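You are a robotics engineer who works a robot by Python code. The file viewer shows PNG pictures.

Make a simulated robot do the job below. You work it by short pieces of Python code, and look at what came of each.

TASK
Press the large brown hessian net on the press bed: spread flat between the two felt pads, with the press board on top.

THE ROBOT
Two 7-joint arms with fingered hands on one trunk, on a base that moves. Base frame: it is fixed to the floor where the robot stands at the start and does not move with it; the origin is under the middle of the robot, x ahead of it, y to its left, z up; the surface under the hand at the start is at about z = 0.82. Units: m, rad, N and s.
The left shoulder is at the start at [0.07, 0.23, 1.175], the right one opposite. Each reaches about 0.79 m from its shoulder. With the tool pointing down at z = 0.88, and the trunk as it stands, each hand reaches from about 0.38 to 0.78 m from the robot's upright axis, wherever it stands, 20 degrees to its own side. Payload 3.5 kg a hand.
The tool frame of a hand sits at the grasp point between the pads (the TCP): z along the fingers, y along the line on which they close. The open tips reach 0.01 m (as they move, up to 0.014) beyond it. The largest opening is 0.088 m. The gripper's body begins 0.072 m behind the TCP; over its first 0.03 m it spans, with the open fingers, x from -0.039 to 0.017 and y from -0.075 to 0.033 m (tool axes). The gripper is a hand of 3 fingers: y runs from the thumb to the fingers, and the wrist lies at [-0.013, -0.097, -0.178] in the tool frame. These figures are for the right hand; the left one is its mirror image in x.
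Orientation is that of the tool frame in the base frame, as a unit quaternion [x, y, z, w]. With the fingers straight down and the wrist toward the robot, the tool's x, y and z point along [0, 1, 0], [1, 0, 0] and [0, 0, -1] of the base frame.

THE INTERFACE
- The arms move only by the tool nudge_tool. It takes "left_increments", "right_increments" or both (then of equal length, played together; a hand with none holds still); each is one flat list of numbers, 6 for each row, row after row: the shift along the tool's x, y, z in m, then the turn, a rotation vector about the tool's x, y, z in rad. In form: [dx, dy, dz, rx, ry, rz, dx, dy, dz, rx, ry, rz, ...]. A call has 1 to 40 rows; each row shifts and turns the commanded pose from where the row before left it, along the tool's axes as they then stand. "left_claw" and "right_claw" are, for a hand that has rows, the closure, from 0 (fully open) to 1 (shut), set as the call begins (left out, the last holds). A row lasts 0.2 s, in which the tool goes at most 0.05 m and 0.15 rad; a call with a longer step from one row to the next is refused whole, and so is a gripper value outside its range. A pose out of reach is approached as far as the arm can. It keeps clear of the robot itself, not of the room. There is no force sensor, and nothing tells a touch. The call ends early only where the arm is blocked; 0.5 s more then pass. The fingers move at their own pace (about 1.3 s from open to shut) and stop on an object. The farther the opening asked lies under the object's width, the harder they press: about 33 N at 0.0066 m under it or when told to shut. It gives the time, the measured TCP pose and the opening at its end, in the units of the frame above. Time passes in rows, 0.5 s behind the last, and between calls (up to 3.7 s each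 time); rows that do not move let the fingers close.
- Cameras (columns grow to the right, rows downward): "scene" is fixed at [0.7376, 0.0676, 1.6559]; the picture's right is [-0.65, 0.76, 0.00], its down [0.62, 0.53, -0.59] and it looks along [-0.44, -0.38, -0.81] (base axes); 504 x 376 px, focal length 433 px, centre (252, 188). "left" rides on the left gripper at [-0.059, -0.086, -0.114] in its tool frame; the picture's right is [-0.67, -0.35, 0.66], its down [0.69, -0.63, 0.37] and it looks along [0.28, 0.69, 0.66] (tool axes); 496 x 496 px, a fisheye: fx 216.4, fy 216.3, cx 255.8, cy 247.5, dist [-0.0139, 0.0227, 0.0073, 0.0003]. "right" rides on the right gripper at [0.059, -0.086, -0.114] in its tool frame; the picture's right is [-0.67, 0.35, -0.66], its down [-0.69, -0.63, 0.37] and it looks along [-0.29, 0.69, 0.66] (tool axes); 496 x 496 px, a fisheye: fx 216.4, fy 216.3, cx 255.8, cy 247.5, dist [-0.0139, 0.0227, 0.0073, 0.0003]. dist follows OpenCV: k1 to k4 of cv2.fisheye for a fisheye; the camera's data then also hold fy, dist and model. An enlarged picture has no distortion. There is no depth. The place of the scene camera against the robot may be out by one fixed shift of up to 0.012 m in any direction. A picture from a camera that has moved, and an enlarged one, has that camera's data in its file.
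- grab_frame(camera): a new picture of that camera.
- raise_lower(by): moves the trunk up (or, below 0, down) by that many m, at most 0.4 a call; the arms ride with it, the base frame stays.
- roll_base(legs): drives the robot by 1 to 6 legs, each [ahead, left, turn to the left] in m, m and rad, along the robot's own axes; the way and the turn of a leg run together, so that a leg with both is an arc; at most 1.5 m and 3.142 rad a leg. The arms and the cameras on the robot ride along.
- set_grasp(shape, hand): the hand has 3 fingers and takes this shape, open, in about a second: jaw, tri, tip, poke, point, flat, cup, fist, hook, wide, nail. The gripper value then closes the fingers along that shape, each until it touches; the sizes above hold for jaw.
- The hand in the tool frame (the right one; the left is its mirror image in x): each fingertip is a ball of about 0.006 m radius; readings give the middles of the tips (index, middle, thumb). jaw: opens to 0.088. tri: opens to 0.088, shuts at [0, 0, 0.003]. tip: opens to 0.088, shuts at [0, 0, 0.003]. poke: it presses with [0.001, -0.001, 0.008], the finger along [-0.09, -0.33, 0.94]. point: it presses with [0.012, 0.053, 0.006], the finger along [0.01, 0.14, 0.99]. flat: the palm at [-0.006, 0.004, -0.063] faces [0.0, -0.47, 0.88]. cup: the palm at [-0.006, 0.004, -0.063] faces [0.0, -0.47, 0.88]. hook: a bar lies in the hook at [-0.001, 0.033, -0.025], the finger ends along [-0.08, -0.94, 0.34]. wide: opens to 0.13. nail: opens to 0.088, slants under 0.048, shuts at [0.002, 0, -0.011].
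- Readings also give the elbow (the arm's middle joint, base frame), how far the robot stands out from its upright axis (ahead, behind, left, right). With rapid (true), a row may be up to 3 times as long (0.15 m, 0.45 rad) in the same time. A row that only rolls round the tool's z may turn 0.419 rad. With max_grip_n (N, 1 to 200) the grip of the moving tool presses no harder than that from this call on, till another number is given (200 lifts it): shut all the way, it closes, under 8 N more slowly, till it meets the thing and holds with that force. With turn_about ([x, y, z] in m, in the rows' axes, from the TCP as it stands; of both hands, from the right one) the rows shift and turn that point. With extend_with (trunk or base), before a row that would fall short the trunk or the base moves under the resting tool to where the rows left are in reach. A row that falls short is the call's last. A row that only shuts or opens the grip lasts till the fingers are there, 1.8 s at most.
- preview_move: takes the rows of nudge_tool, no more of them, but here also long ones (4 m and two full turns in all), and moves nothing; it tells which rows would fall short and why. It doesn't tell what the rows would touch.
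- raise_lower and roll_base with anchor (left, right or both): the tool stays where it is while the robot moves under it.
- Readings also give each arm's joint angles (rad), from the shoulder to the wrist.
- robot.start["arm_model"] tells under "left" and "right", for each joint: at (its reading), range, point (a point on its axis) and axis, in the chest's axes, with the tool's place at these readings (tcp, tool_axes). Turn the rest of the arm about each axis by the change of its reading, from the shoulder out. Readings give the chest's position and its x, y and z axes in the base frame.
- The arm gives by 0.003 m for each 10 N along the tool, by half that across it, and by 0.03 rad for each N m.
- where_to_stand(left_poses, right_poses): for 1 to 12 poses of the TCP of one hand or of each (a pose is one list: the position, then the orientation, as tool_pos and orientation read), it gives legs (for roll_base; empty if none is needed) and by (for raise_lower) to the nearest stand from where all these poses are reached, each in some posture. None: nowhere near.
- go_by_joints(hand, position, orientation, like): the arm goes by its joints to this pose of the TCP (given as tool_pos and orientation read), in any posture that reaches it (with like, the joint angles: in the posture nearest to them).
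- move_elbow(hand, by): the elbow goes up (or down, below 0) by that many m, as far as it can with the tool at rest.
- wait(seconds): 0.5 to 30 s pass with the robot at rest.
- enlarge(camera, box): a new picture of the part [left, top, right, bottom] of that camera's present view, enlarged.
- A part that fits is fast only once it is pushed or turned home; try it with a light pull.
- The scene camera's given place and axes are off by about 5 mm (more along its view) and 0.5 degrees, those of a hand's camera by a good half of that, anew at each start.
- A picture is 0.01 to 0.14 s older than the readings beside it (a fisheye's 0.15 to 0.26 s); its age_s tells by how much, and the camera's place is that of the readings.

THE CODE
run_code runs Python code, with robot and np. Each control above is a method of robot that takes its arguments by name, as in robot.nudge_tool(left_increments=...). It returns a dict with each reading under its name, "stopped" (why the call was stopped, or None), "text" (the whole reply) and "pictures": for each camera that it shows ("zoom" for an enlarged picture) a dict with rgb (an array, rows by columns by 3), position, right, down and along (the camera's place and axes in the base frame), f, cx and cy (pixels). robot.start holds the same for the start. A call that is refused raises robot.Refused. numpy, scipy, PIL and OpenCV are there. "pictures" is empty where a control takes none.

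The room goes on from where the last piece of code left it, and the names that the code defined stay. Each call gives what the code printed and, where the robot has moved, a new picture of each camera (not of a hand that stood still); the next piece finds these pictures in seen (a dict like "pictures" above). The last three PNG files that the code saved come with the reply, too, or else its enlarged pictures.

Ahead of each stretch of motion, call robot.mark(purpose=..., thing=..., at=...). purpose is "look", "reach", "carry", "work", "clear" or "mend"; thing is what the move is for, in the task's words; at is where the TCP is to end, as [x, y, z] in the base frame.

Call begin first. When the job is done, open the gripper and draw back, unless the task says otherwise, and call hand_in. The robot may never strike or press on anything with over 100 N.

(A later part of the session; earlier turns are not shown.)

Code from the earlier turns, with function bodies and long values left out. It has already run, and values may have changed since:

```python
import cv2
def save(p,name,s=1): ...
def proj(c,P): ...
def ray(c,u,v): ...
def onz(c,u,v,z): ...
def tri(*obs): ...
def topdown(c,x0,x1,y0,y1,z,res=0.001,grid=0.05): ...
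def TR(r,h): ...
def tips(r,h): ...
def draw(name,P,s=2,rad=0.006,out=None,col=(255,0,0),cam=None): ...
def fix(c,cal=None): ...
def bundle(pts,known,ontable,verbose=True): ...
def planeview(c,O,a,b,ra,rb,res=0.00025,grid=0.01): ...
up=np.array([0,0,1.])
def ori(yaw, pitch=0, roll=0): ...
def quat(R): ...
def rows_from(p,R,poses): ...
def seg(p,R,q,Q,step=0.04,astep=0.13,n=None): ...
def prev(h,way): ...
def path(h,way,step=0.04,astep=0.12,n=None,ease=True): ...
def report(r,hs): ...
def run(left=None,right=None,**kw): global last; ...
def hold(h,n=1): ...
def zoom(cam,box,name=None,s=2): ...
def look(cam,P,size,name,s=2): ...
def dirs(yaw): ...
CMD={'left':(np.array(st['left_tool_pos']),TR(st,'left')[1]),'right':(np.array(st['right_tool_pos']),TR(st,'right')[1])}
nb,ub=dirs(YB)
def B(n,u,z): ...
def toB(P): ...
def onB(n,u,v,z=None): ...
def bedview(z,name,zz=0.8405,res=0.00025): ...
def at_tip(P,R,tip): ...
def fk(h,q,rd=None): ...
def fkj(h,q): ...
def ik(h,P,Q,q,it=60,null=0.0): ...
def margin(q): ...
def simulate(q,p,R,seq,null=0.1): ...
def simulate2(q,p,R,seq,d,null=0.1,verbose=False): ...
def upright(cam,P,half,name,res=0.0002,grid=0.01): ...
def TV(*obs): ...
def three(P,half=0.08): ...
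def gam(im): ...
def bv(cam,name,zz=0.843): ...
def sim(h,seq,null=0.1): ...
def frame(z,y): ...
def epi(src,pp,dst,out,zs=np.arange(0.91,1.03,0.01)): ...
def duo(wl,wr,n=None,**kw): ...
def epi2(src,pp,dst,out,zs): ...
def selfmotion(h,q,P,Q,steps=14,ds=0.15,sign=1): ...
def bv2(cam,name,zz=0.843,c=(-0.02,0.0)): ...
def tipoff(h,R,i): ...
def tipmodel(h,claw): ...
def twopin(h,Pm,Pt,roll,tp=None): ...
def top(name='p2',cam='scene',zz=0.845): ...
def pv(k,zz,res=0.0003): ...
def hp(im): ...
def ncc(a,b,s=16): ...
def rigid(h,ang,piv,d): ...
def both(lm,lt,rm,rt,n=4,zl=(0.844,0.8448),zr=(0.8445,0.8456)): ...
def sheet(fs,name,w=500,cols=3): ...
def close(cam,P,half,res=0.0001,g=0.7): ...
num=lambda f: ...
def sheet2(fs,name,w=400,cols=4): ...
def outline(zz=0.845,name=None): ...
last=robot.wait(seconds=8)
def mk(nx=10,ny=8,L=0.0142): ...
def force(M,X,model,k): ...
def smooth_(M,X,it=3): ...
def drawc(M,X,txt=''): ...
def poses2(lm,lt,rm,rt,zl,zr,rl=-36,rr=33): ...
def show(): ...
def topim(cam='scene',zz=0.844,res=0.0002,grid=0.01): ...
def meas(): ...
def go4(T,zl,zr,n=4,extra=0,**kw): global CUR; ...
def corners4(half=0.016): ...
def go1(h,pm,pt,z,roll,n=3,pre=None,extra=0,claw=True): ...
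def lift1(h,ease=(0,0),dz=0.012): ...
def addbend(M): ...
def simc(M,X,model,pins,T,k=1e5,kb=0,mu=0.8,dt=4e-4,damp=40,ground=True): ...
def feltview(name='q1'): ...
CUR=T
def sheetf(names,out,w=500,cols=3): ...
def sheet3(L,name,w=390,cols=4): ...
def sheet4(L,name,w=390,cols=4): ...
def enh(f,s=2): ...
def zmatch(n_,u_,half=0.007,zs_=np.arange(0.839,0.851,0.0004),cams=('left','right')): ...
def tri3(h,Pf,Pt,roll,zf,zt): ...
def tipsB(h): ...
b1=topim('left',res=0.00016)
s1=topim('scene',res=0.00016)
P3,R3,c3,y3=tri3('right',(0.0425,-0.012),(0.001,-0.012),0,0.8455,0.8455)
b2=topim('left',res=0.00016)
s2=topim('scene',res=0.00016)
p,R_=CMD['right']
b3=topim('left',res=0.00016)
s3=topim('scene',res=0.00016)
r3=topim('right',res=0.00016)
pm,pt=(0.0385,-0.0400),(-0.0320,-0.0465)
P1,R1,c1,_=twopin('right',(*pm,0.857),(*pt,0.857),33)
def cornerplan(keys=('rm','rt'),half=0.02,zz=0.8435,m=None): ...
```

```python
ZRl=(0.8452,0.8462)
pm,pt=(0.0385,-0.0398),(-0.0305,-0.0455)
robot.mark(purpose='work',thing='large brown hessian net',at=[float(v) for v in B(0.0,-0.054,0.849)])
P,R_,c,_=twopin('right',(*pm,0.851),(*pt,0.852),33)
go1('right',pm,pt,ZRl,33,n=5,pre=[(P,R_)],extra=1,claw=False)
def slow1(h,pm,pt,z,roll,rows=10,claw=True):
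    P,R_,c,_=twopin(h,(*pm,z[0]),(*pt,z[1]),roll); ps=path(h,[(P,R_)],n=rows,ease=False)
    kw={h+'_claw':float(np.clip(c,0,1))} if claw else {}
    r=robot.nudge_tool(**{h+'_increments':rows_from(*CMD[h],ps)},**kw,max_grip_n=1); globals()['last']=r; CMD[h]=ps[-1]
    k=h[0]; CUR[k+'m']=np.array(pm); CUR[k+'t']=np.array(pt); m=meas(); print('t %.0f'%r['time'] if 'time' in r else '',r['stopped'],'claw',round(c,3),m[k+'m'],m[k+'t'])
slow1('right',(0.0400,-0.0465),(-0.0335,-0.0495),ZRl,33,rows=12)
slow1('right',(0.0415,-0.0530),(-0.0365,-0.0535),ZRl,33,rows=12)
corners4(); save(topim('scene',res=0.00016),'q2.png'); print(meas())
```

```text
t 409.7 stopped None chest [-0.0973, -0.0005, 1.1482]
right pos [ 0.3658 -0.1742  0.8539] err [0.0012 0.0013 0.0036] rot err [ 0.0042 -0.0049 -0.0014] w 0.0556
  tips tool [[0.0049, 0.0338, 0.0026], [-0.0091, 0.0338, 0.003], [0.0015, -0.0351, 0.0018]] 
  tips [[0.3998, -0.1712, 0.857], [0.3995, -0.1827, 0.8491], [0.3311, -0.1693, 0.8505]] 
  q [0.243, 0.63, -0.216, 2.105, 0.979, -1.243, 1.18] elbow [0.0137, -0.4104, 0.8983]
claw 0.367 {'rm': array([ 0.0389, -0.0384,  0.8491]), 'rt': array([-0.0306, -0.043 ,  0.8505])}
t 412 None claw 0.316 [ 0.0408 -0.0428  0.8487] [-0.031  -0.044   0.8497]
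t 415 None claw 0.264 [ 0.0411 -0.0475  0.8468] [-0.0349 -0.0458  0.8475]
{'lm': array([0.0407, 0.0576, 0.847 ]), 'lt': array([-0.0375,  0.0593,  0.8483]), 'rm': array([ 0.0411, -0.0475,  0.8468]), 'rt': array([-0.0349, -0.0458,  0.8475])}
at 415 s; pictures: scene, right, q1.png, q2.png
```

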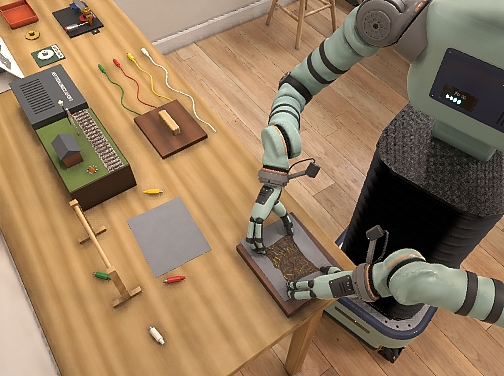

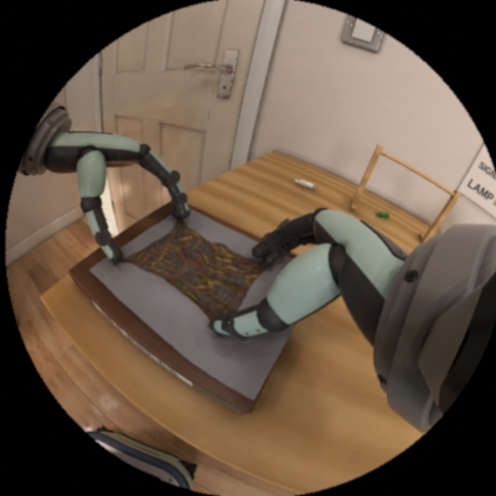

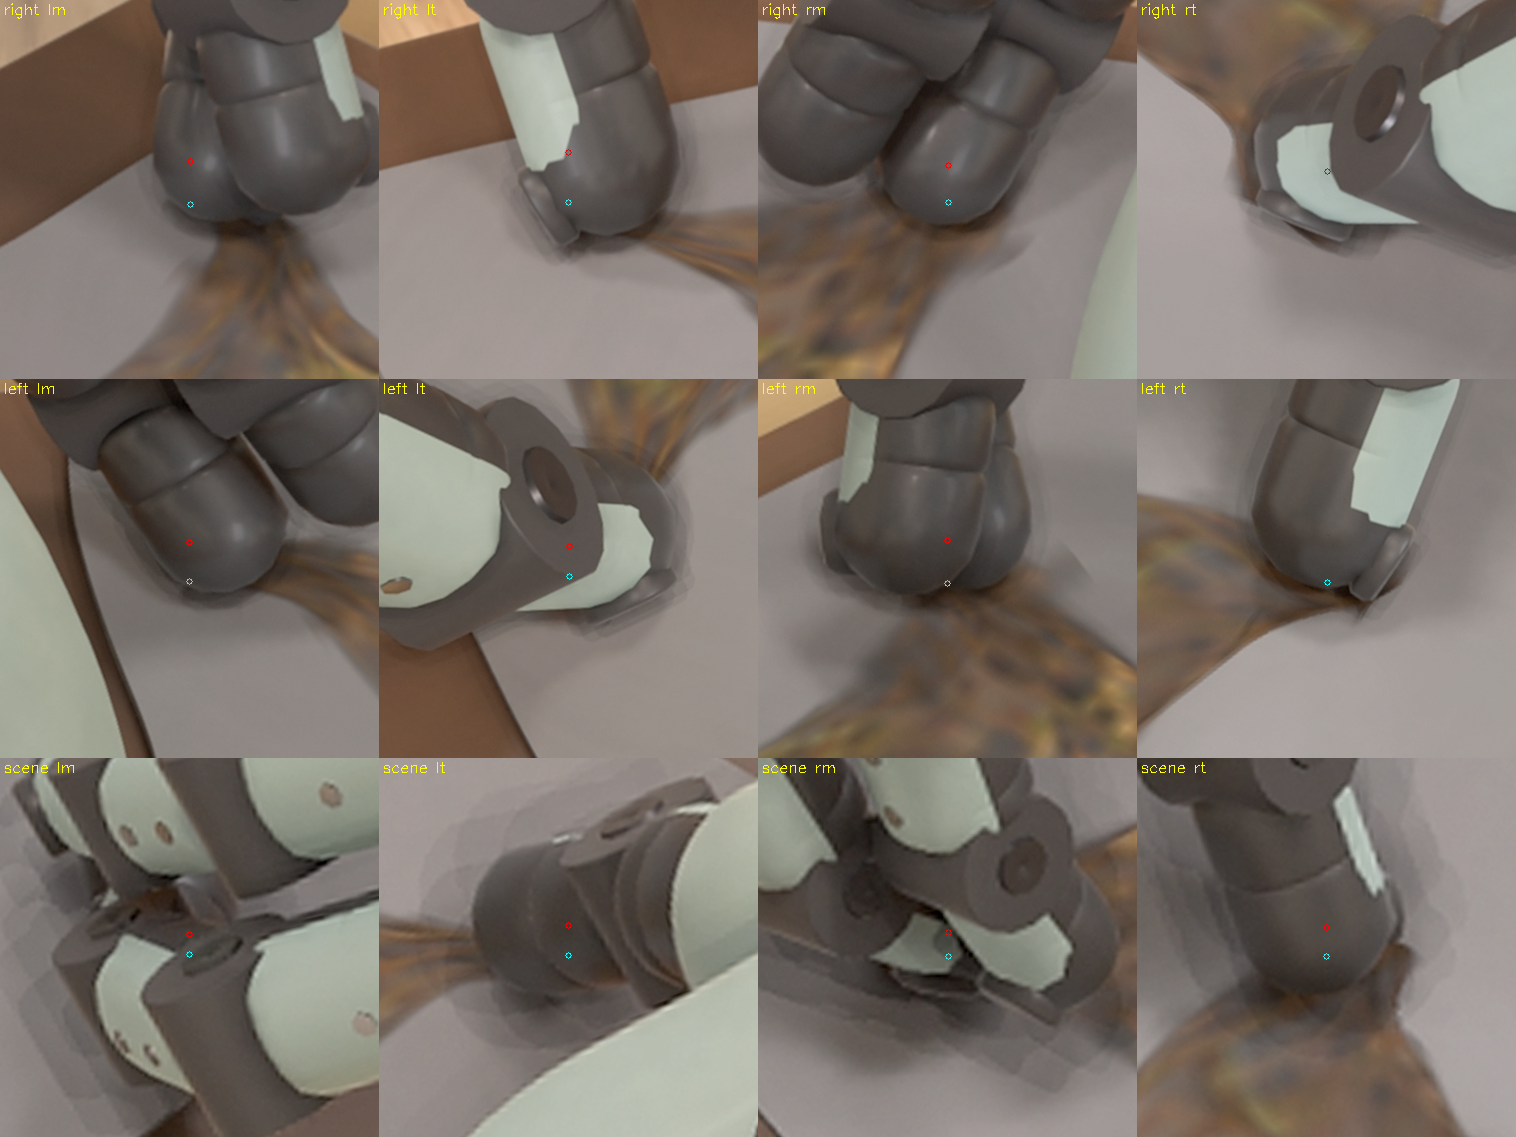

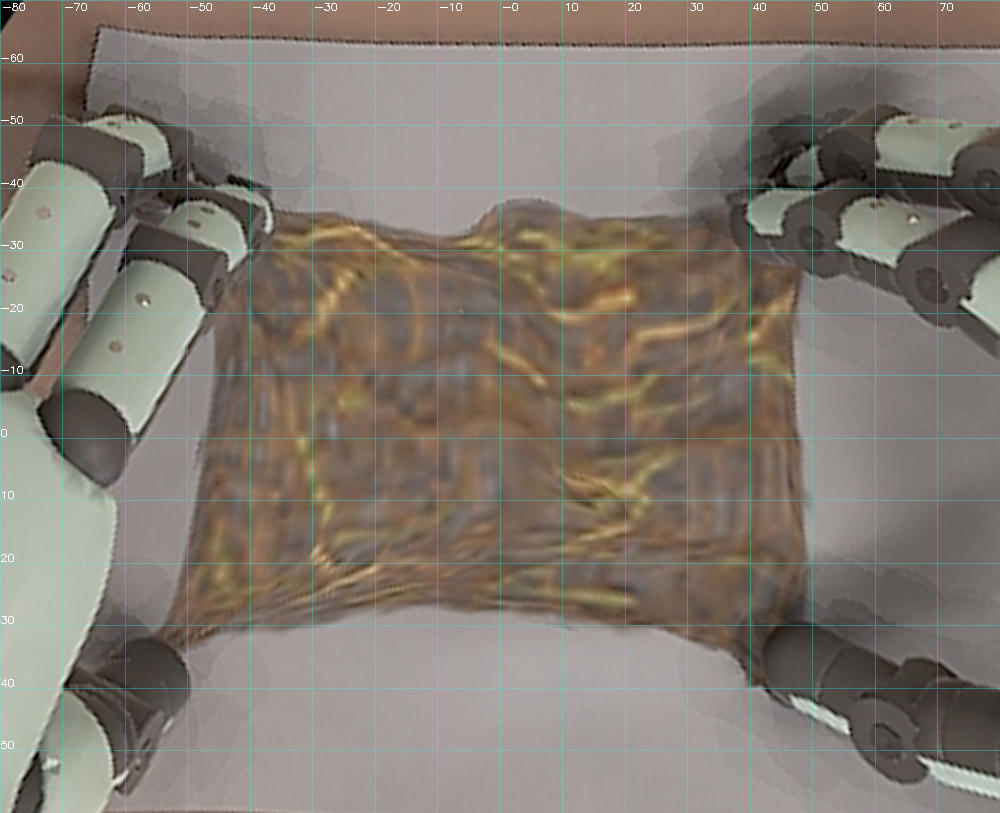

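```python
slow1('right',(0.0425,-0.0560),(-0.0400,-0.0550),(0.8455,0.8478),33,rows=14)
corners4(); save(topim('scene',res=0.00016),'q2.png'); print(meas())
```

```text
t 418 None claw 0.21 [ 0.0436 -0.0515  0.8483] [-0.0402 -0.0515  0.8487]
{'lm': array([0.0406, 0.0576, 0.847 ]), 'lt': array([-0.0376,  0.0593,  0.8482]), 'rm': array([ 0.0436, -0.0515,  0.8483]), 'rt': array([-0.0402, -0.0515,  0.8487])}
at 418 s; pictures: scene, right, q1.png, q2.png
```

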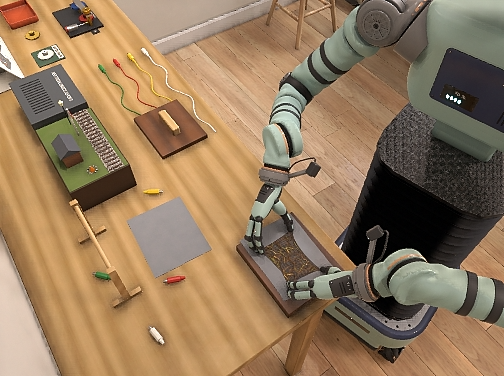

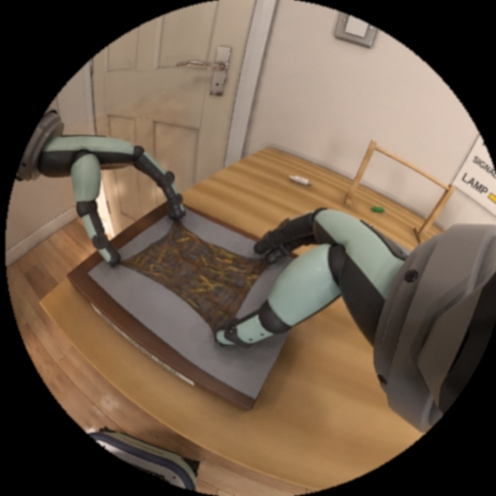

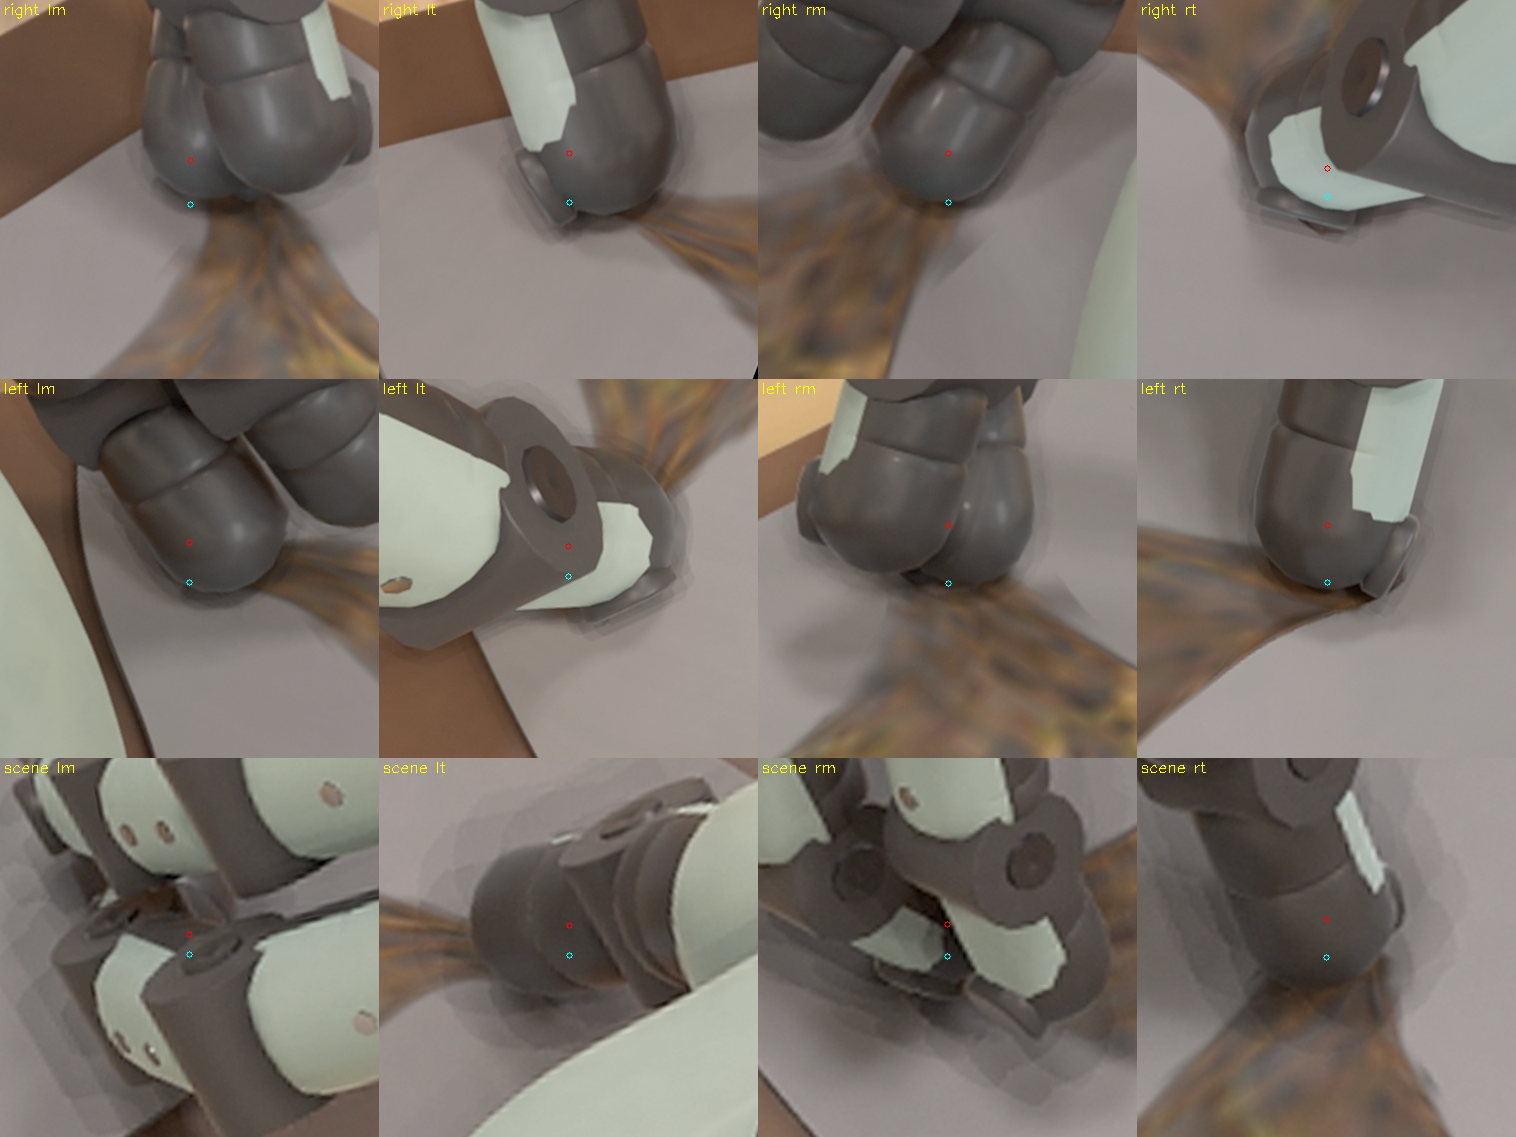

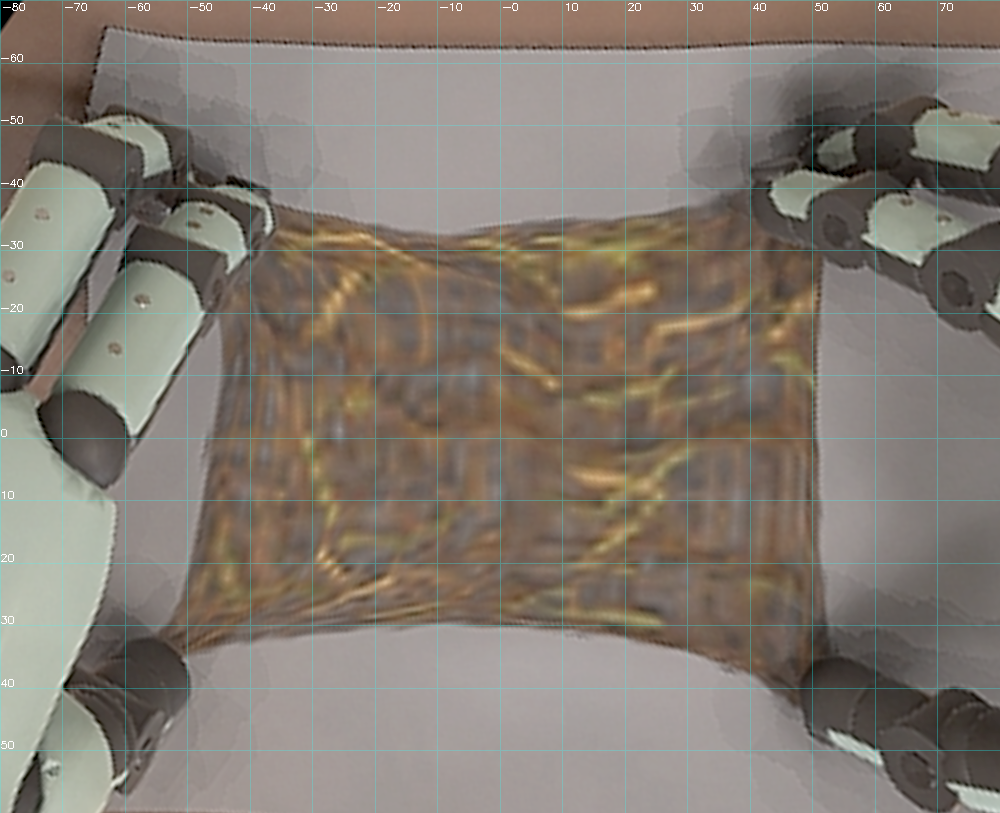

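```python
robot.mark(purpose='mend',thing='large brown hessian net',at=[float(v) for v in B(0.003,0.055,0.857)])
p,R_=CMD['left']; e=-0.004*ub
run(left=[(p+0.4*e+0.0005*up,R_),(p+0.8*e+0.0015*up,R_),(p+e+0.003*up,R_),(p+e+0.006*up,R_),(p+e+0.011*up,R_),(p+e+0.012*up,R_)])
print(meas()); cornerplan(('lm','lt'),zz=0.8445); save(topim('scene',res=0.00016),'q2.png'); save(topim('right',res=0.00016),'q3.png')
```

```text
t 420.2 stopped None chest [-0.0961, 0.0003, 1.1488]
left pos [ 0.3875 -0.0839  0.8589] err [-0.001   0.0013 -0.0021] rot err [-0.0031  0.0023  0.0052] w 0.0685
  tips tool [[-0.0047, 0.0393, 0.004], [0.009, 0.039, 0.0035], [-0.0006, -0.0399, 0.0025]] 
  tips [[0.4214, -0.1045, 0.8613], [0.426, -0.0941, 0.8536], [0.3501, -0.0706, 0.8544]] 
  q [1.063, 0.538, -1.094, 1.646, -2.546, 0.789, -2.206] elbow [0.2086, 0.3225, 1.0016]
{'lm': array([0.0419, 0.054 , 0.8536]), 'lt': array([-0.0375,  0.0573,  0.8544]), 'rm': array([ 0.0443, -0.0521,  0.8474]), 'rt': array([-0.0394, -0.0522,  0.8478])}
at 420 s; pictures: scene, left, q1.png, q2.png, q3.png
```

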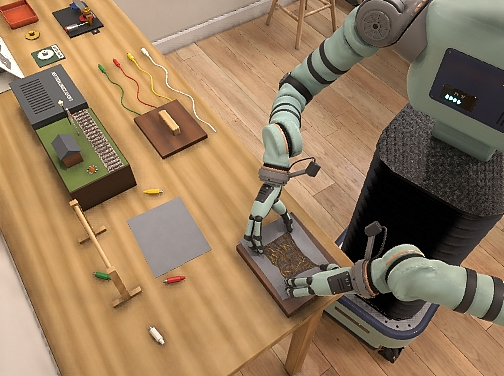

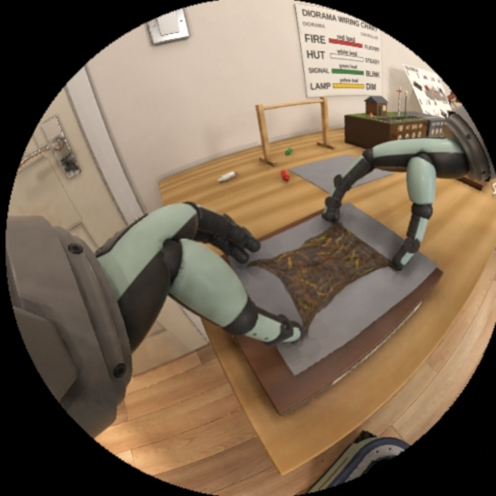

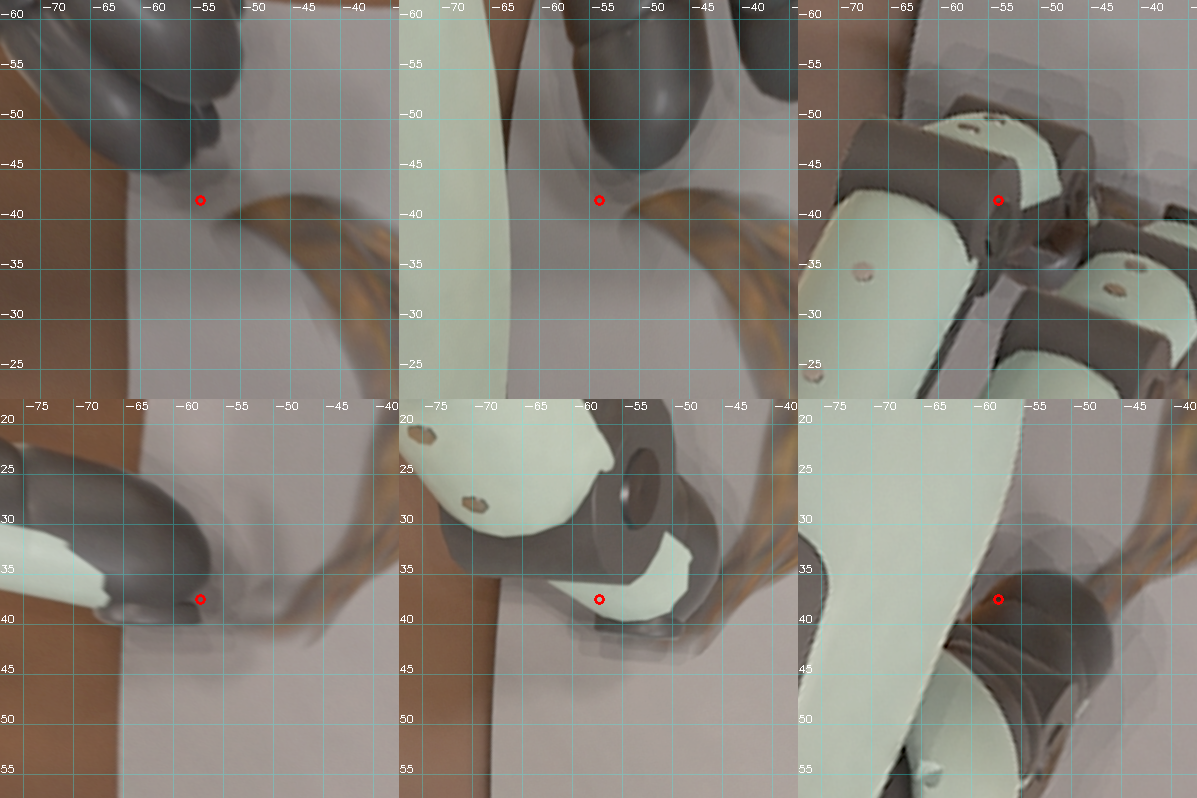

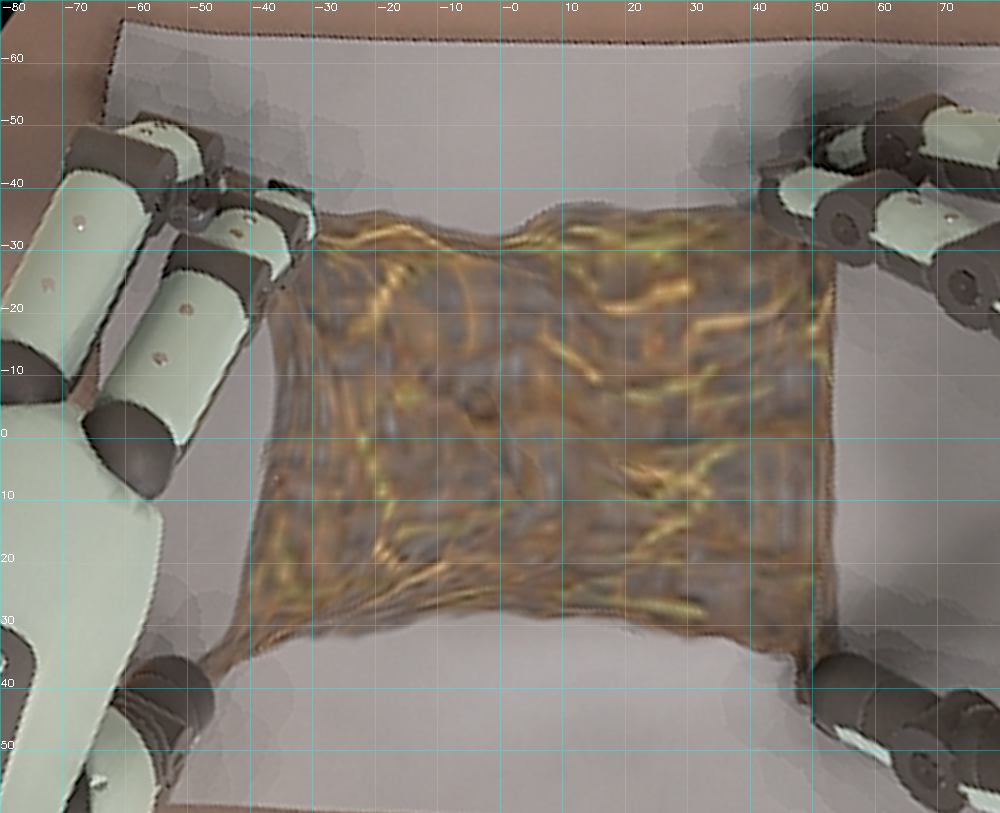

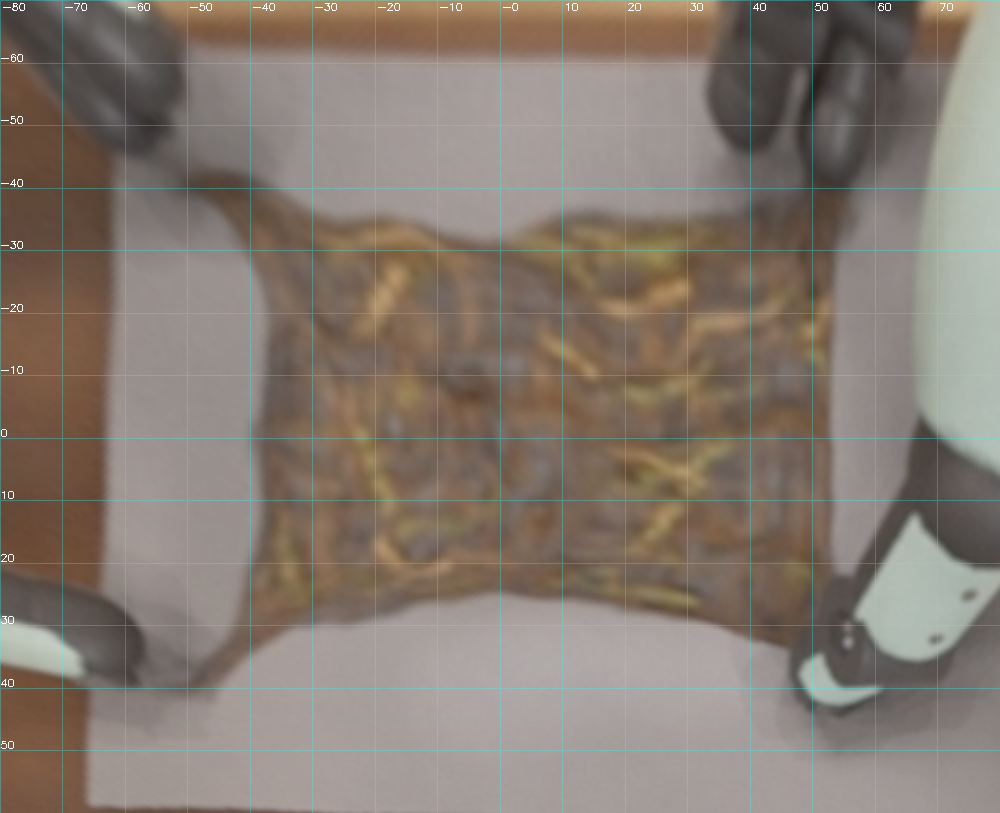

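```python
pm,pt=(0.0398,0.0432),(-0.0335,0.0435)
robot.mark(purpose='work',thing='large brown hessian net',at=[float(v) for v in B(0.003,0.044,0.848)])
P,R_,c,_=twopin('left',(*pm,0.855),(*pt,0.856),-36)
go1('left',pm,pt,(0.855,0.856),-36,n=4,extra=1)
cornerplan(('lm','lt'),zz=0.8445)
```

```text
t 421.4 stopped None chest [-0.0963, 0.0001, 1.1488]
left pos [ 0.3825 -0.0962  0.8583] err [-0.0023  0.0002 -0.0019] rot err [-0.0004  0.008   0.0012] w 0.0658
  tips tool [[-0.0047, 0.0393, 0.004], [0.0085, 0.0372, 0.0031], [0.0001, -0.0388, 0.0027]] 
  tips [[0.4172, -0.1155, 0.8605], [0.4196, -0.1045, 0.8533], [0.3458, -0.0843, 0.8534]] 
  q [1.051, 0.501, -1.089, 1.658, -2.658, 0.841, -2.129] elbow [0.2085, 0.3133, 0.9951]
claw 0.319 {'lm': array([0.0383, 0.0423, 0.8533]), 'lt': array([-0.0382,  0.043 ,  0.8534])}
at 421 s; pictures: scene, left, q1.png
```

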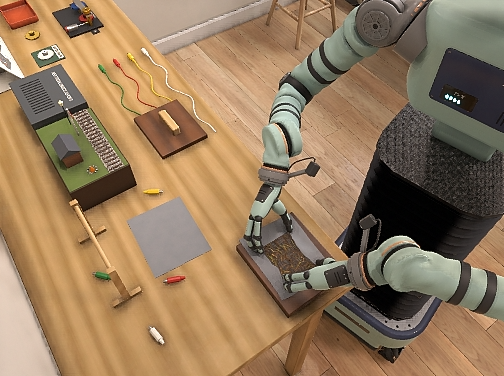

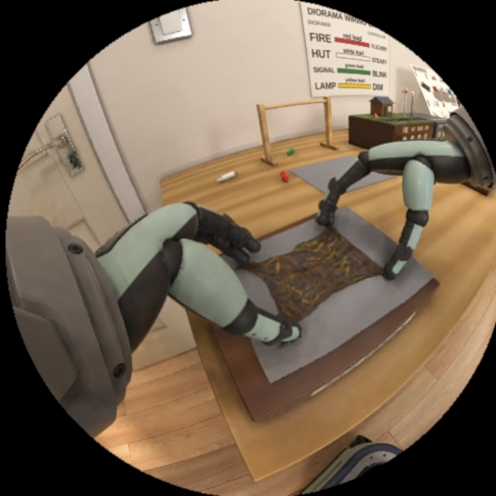

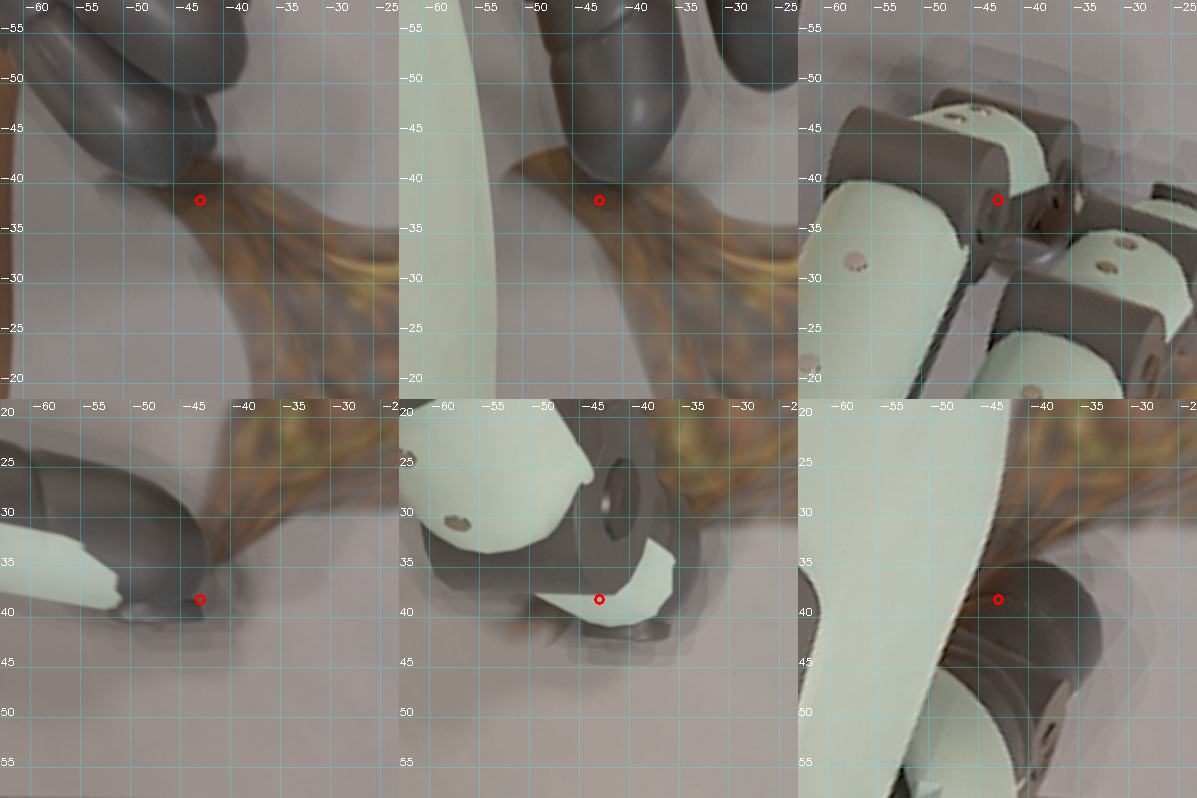

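```python
ZLl=(0.8445,0.8460)
pm,pt=(0.0415,0.0445),(-0.0318,0.0455)
P,R_,c,_=twopin('left',(*pm,0.852),(*pt,0.853),-36)
go1('left',pm,pt,ZLl,-36,n=5,pre=[(P,R_)],extra=1,claw=False)
robot.mark(purpose='work',thing='large brown hessian net',at=[float(v) for v in B(0.003,0.058,0.848)])
slow1('left',(0.0430,0.0515),(-0.0345,0.0525),ZLl,-36,rows=12)
slow1('left',(0.0450,0.0580),(-0.0372,0.0590),ZLl,-36,rows=12)
corners4(); save(topim('scene',res=0.00016),'q2.png'); print(meas())
```

```text
t 422.8 stopped None chest [-0.0974, 0.0008, 1.1478]
left pos [ 0.3864 -0.0943  0.8529] err [-0.0004  0.001   0.003 ] rot err [-0.007  -0.004   0.0006] w 0.0645
  tips tool [[-0.0047, 0.0393, 0.004], [0.0075, 0.037, 0.0034], [-0.0006, -0.0381, 0.0038]] 
  tips [[0.4209, -0.114, 0.8554], [0.4228, -0.1038, 0.8485], [0.3501, -0.0835, 0.8474]] 
  q [1.037, 0.494, -1.079, 1.63, -2.628, 0.815, -2.173] elbow [0.2072, 0.3095, 0.9908]
claw 0.319 {'lm': array([0.0413, 0.0438, 0.8485]), 'lt': array([-0.0342,  0.0449,  0.8474])}
t 426 None claw 0.27 [0.0439 0.0483 0.8486] [-0.0349  0.0501  0.849 ]
t 429 None claw 0.214 [0.0449 0.0545 0.8483] [-0.0405  0.0543  0.8477]
{'lm': array([0.0449, 0.0545, 0.8483]), 'lt': array([-0.0405,  0.0543,  0.8477]), 'rm': array([ 0.0421, -0.0542,  0.8485]), 'rt': array([-0.0399, -0.0517,  0.8486])}
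at 432 s; pictures: scene, left, q1.png, q2.png
```

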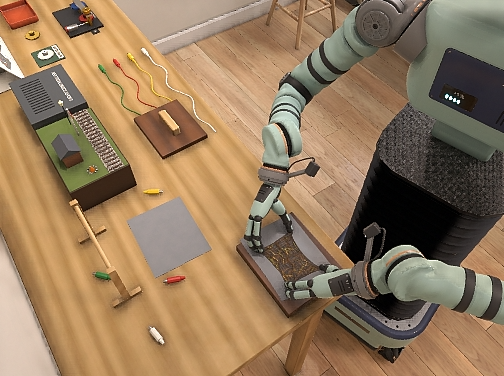

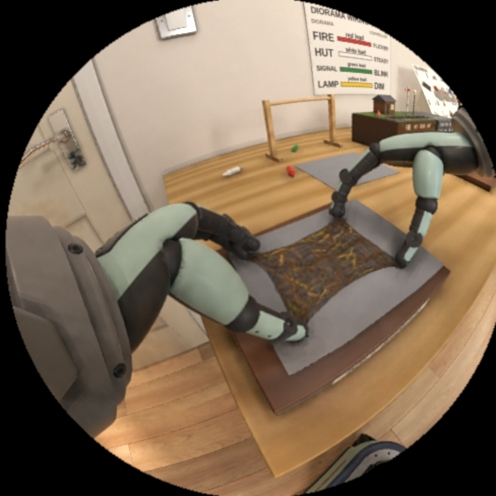

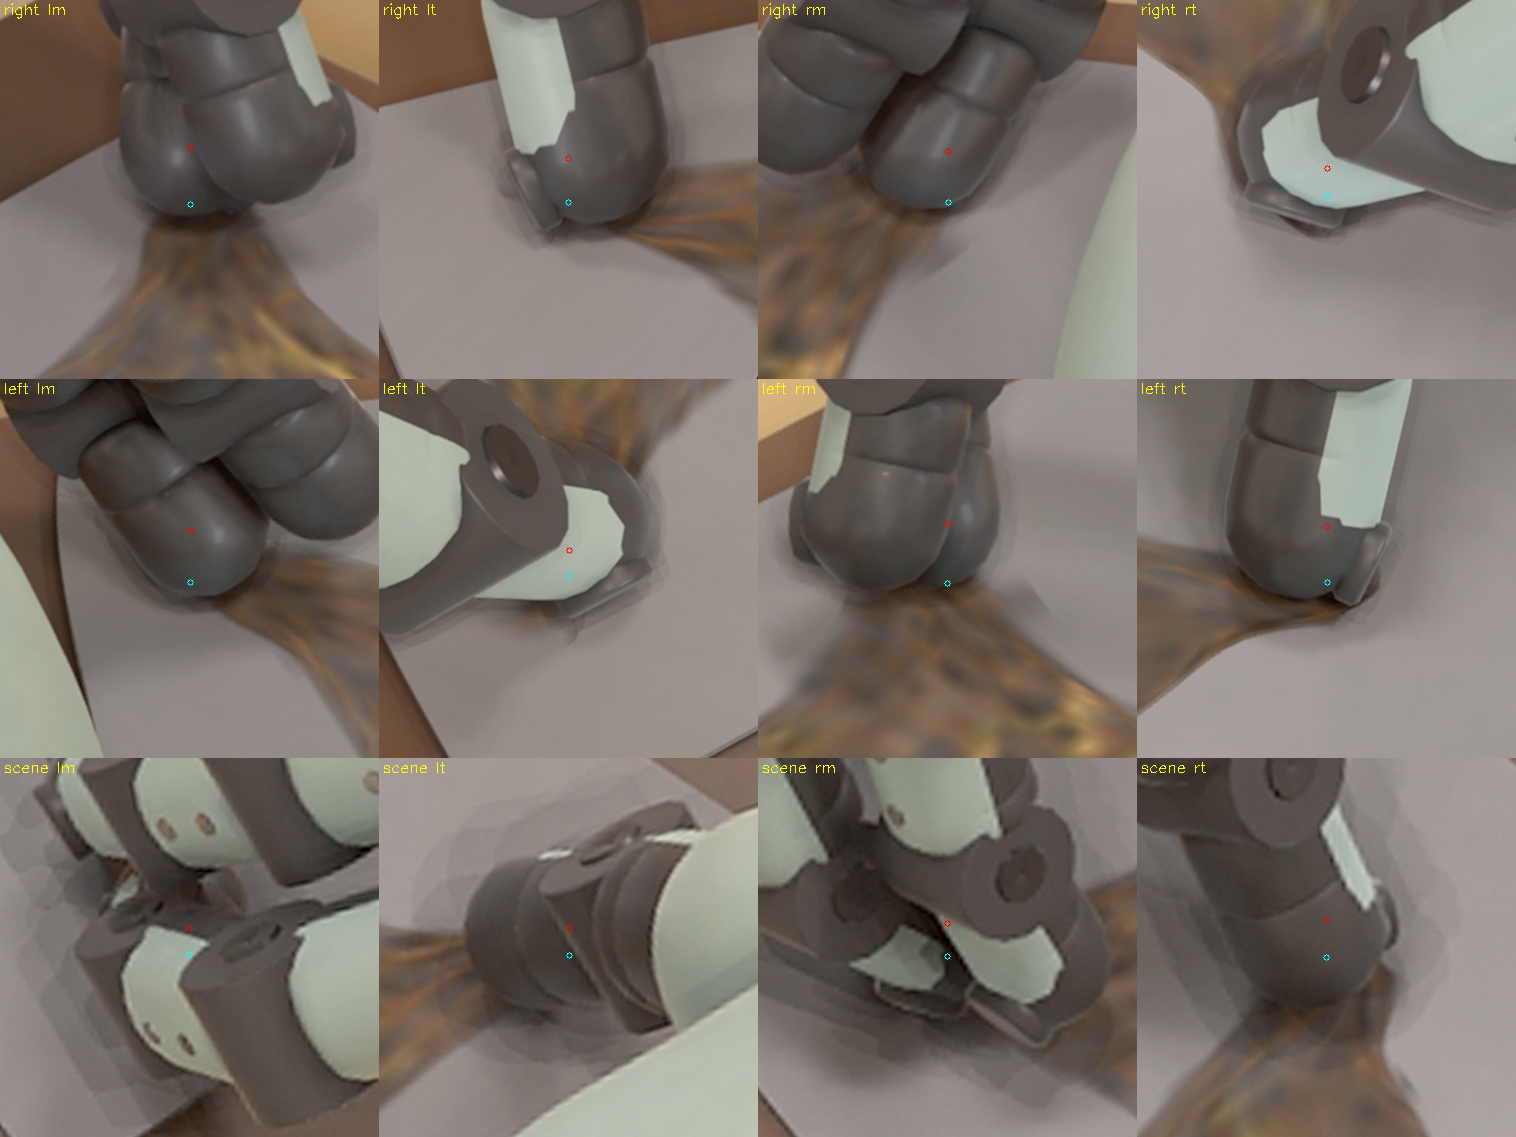

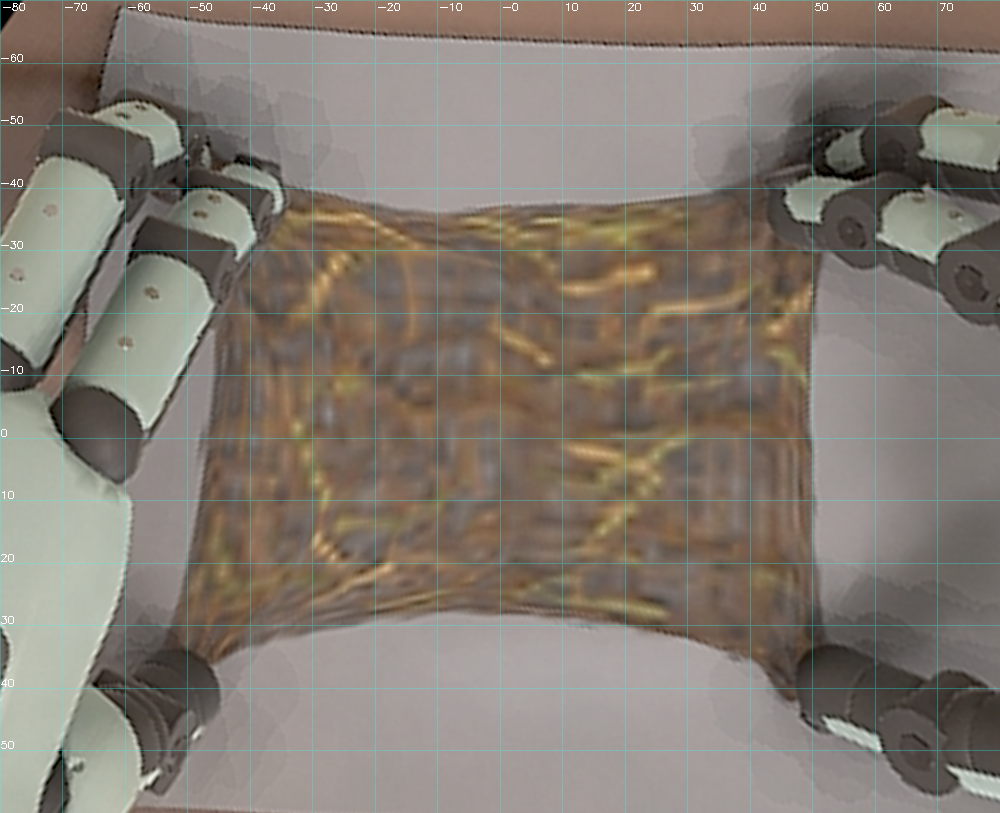

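```python
ZRl=(0.8450,0.8470)
def slow4(T,zl,zr,rows=14,cl=True,cr=True,rl=-36,rr=33):
    global CUR,last
    a_,b_,c_l,c_r=poses2(*[tuple(T[k]) for k in ('lm','lt','rm','rt')],zl,zr,rl=rl,rr=rr)
    pl=path('left',[a_],n=rows,ease=False); pr=path('right',[b_],n=rows,ease=False)
    A=dict(left_increments=rows_from(*CMD['left'],pl),right_increments=rows_from(*CMD['right'],pr))
    t=robot.preview_move(**A)['text']; assert t.startswith('every row'),t
    if cl: A['left_claw']=float(c_l)
    if cr: A['right_claw']=float(c_r)
    last=robot.nudge_tool(**A,max_grip_n=1); CMD['left']=pl[-1]; CMD['right']=pr[-1]; CUR={k:np.array(v) for k,v in T.items()}
    m=meas(); d=lambda a,b:round(float(np.linalg.norm((m[a]-m[b])[:2])),4)
    print(last['stopped'],'claws',round(c_l,3),round(c_r,3),m); print('far',d('lm','rm'),'near',d('lt','rt'),'left',d('lm','lt'),'right',d('rm','rt'),'diag',d('lm','rt'),d('lt','rm'))
slow4(dict(lm=(0.0450,0.0615),lt=(-0.0372,0.0650),rm=(0.0445,-0.0570),rt=(-0.0420,-0.0580)),ZLl,ZRl,rows=16,cl=False)
corners4(); save(topim('scene',res=0.00016),'q2.png')
```

```text
None claws 0.213 0.163 {'lm': array([0.0449, 0.0571, 0.8494]), 'lt': array([-0.0382,  0.0578,  0.8499]), 'rm': array([ 0.0416, -0.0535,  0.8481]), 'rt': array([-0.0442, -0.0523,  0.849 ])}
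far 0.1106 near 0.1103 left 0.083 right 0.0858 diag 0.1411 0.137
at 438 s; pictures: scene, right, left, q1.png, q2.png
```

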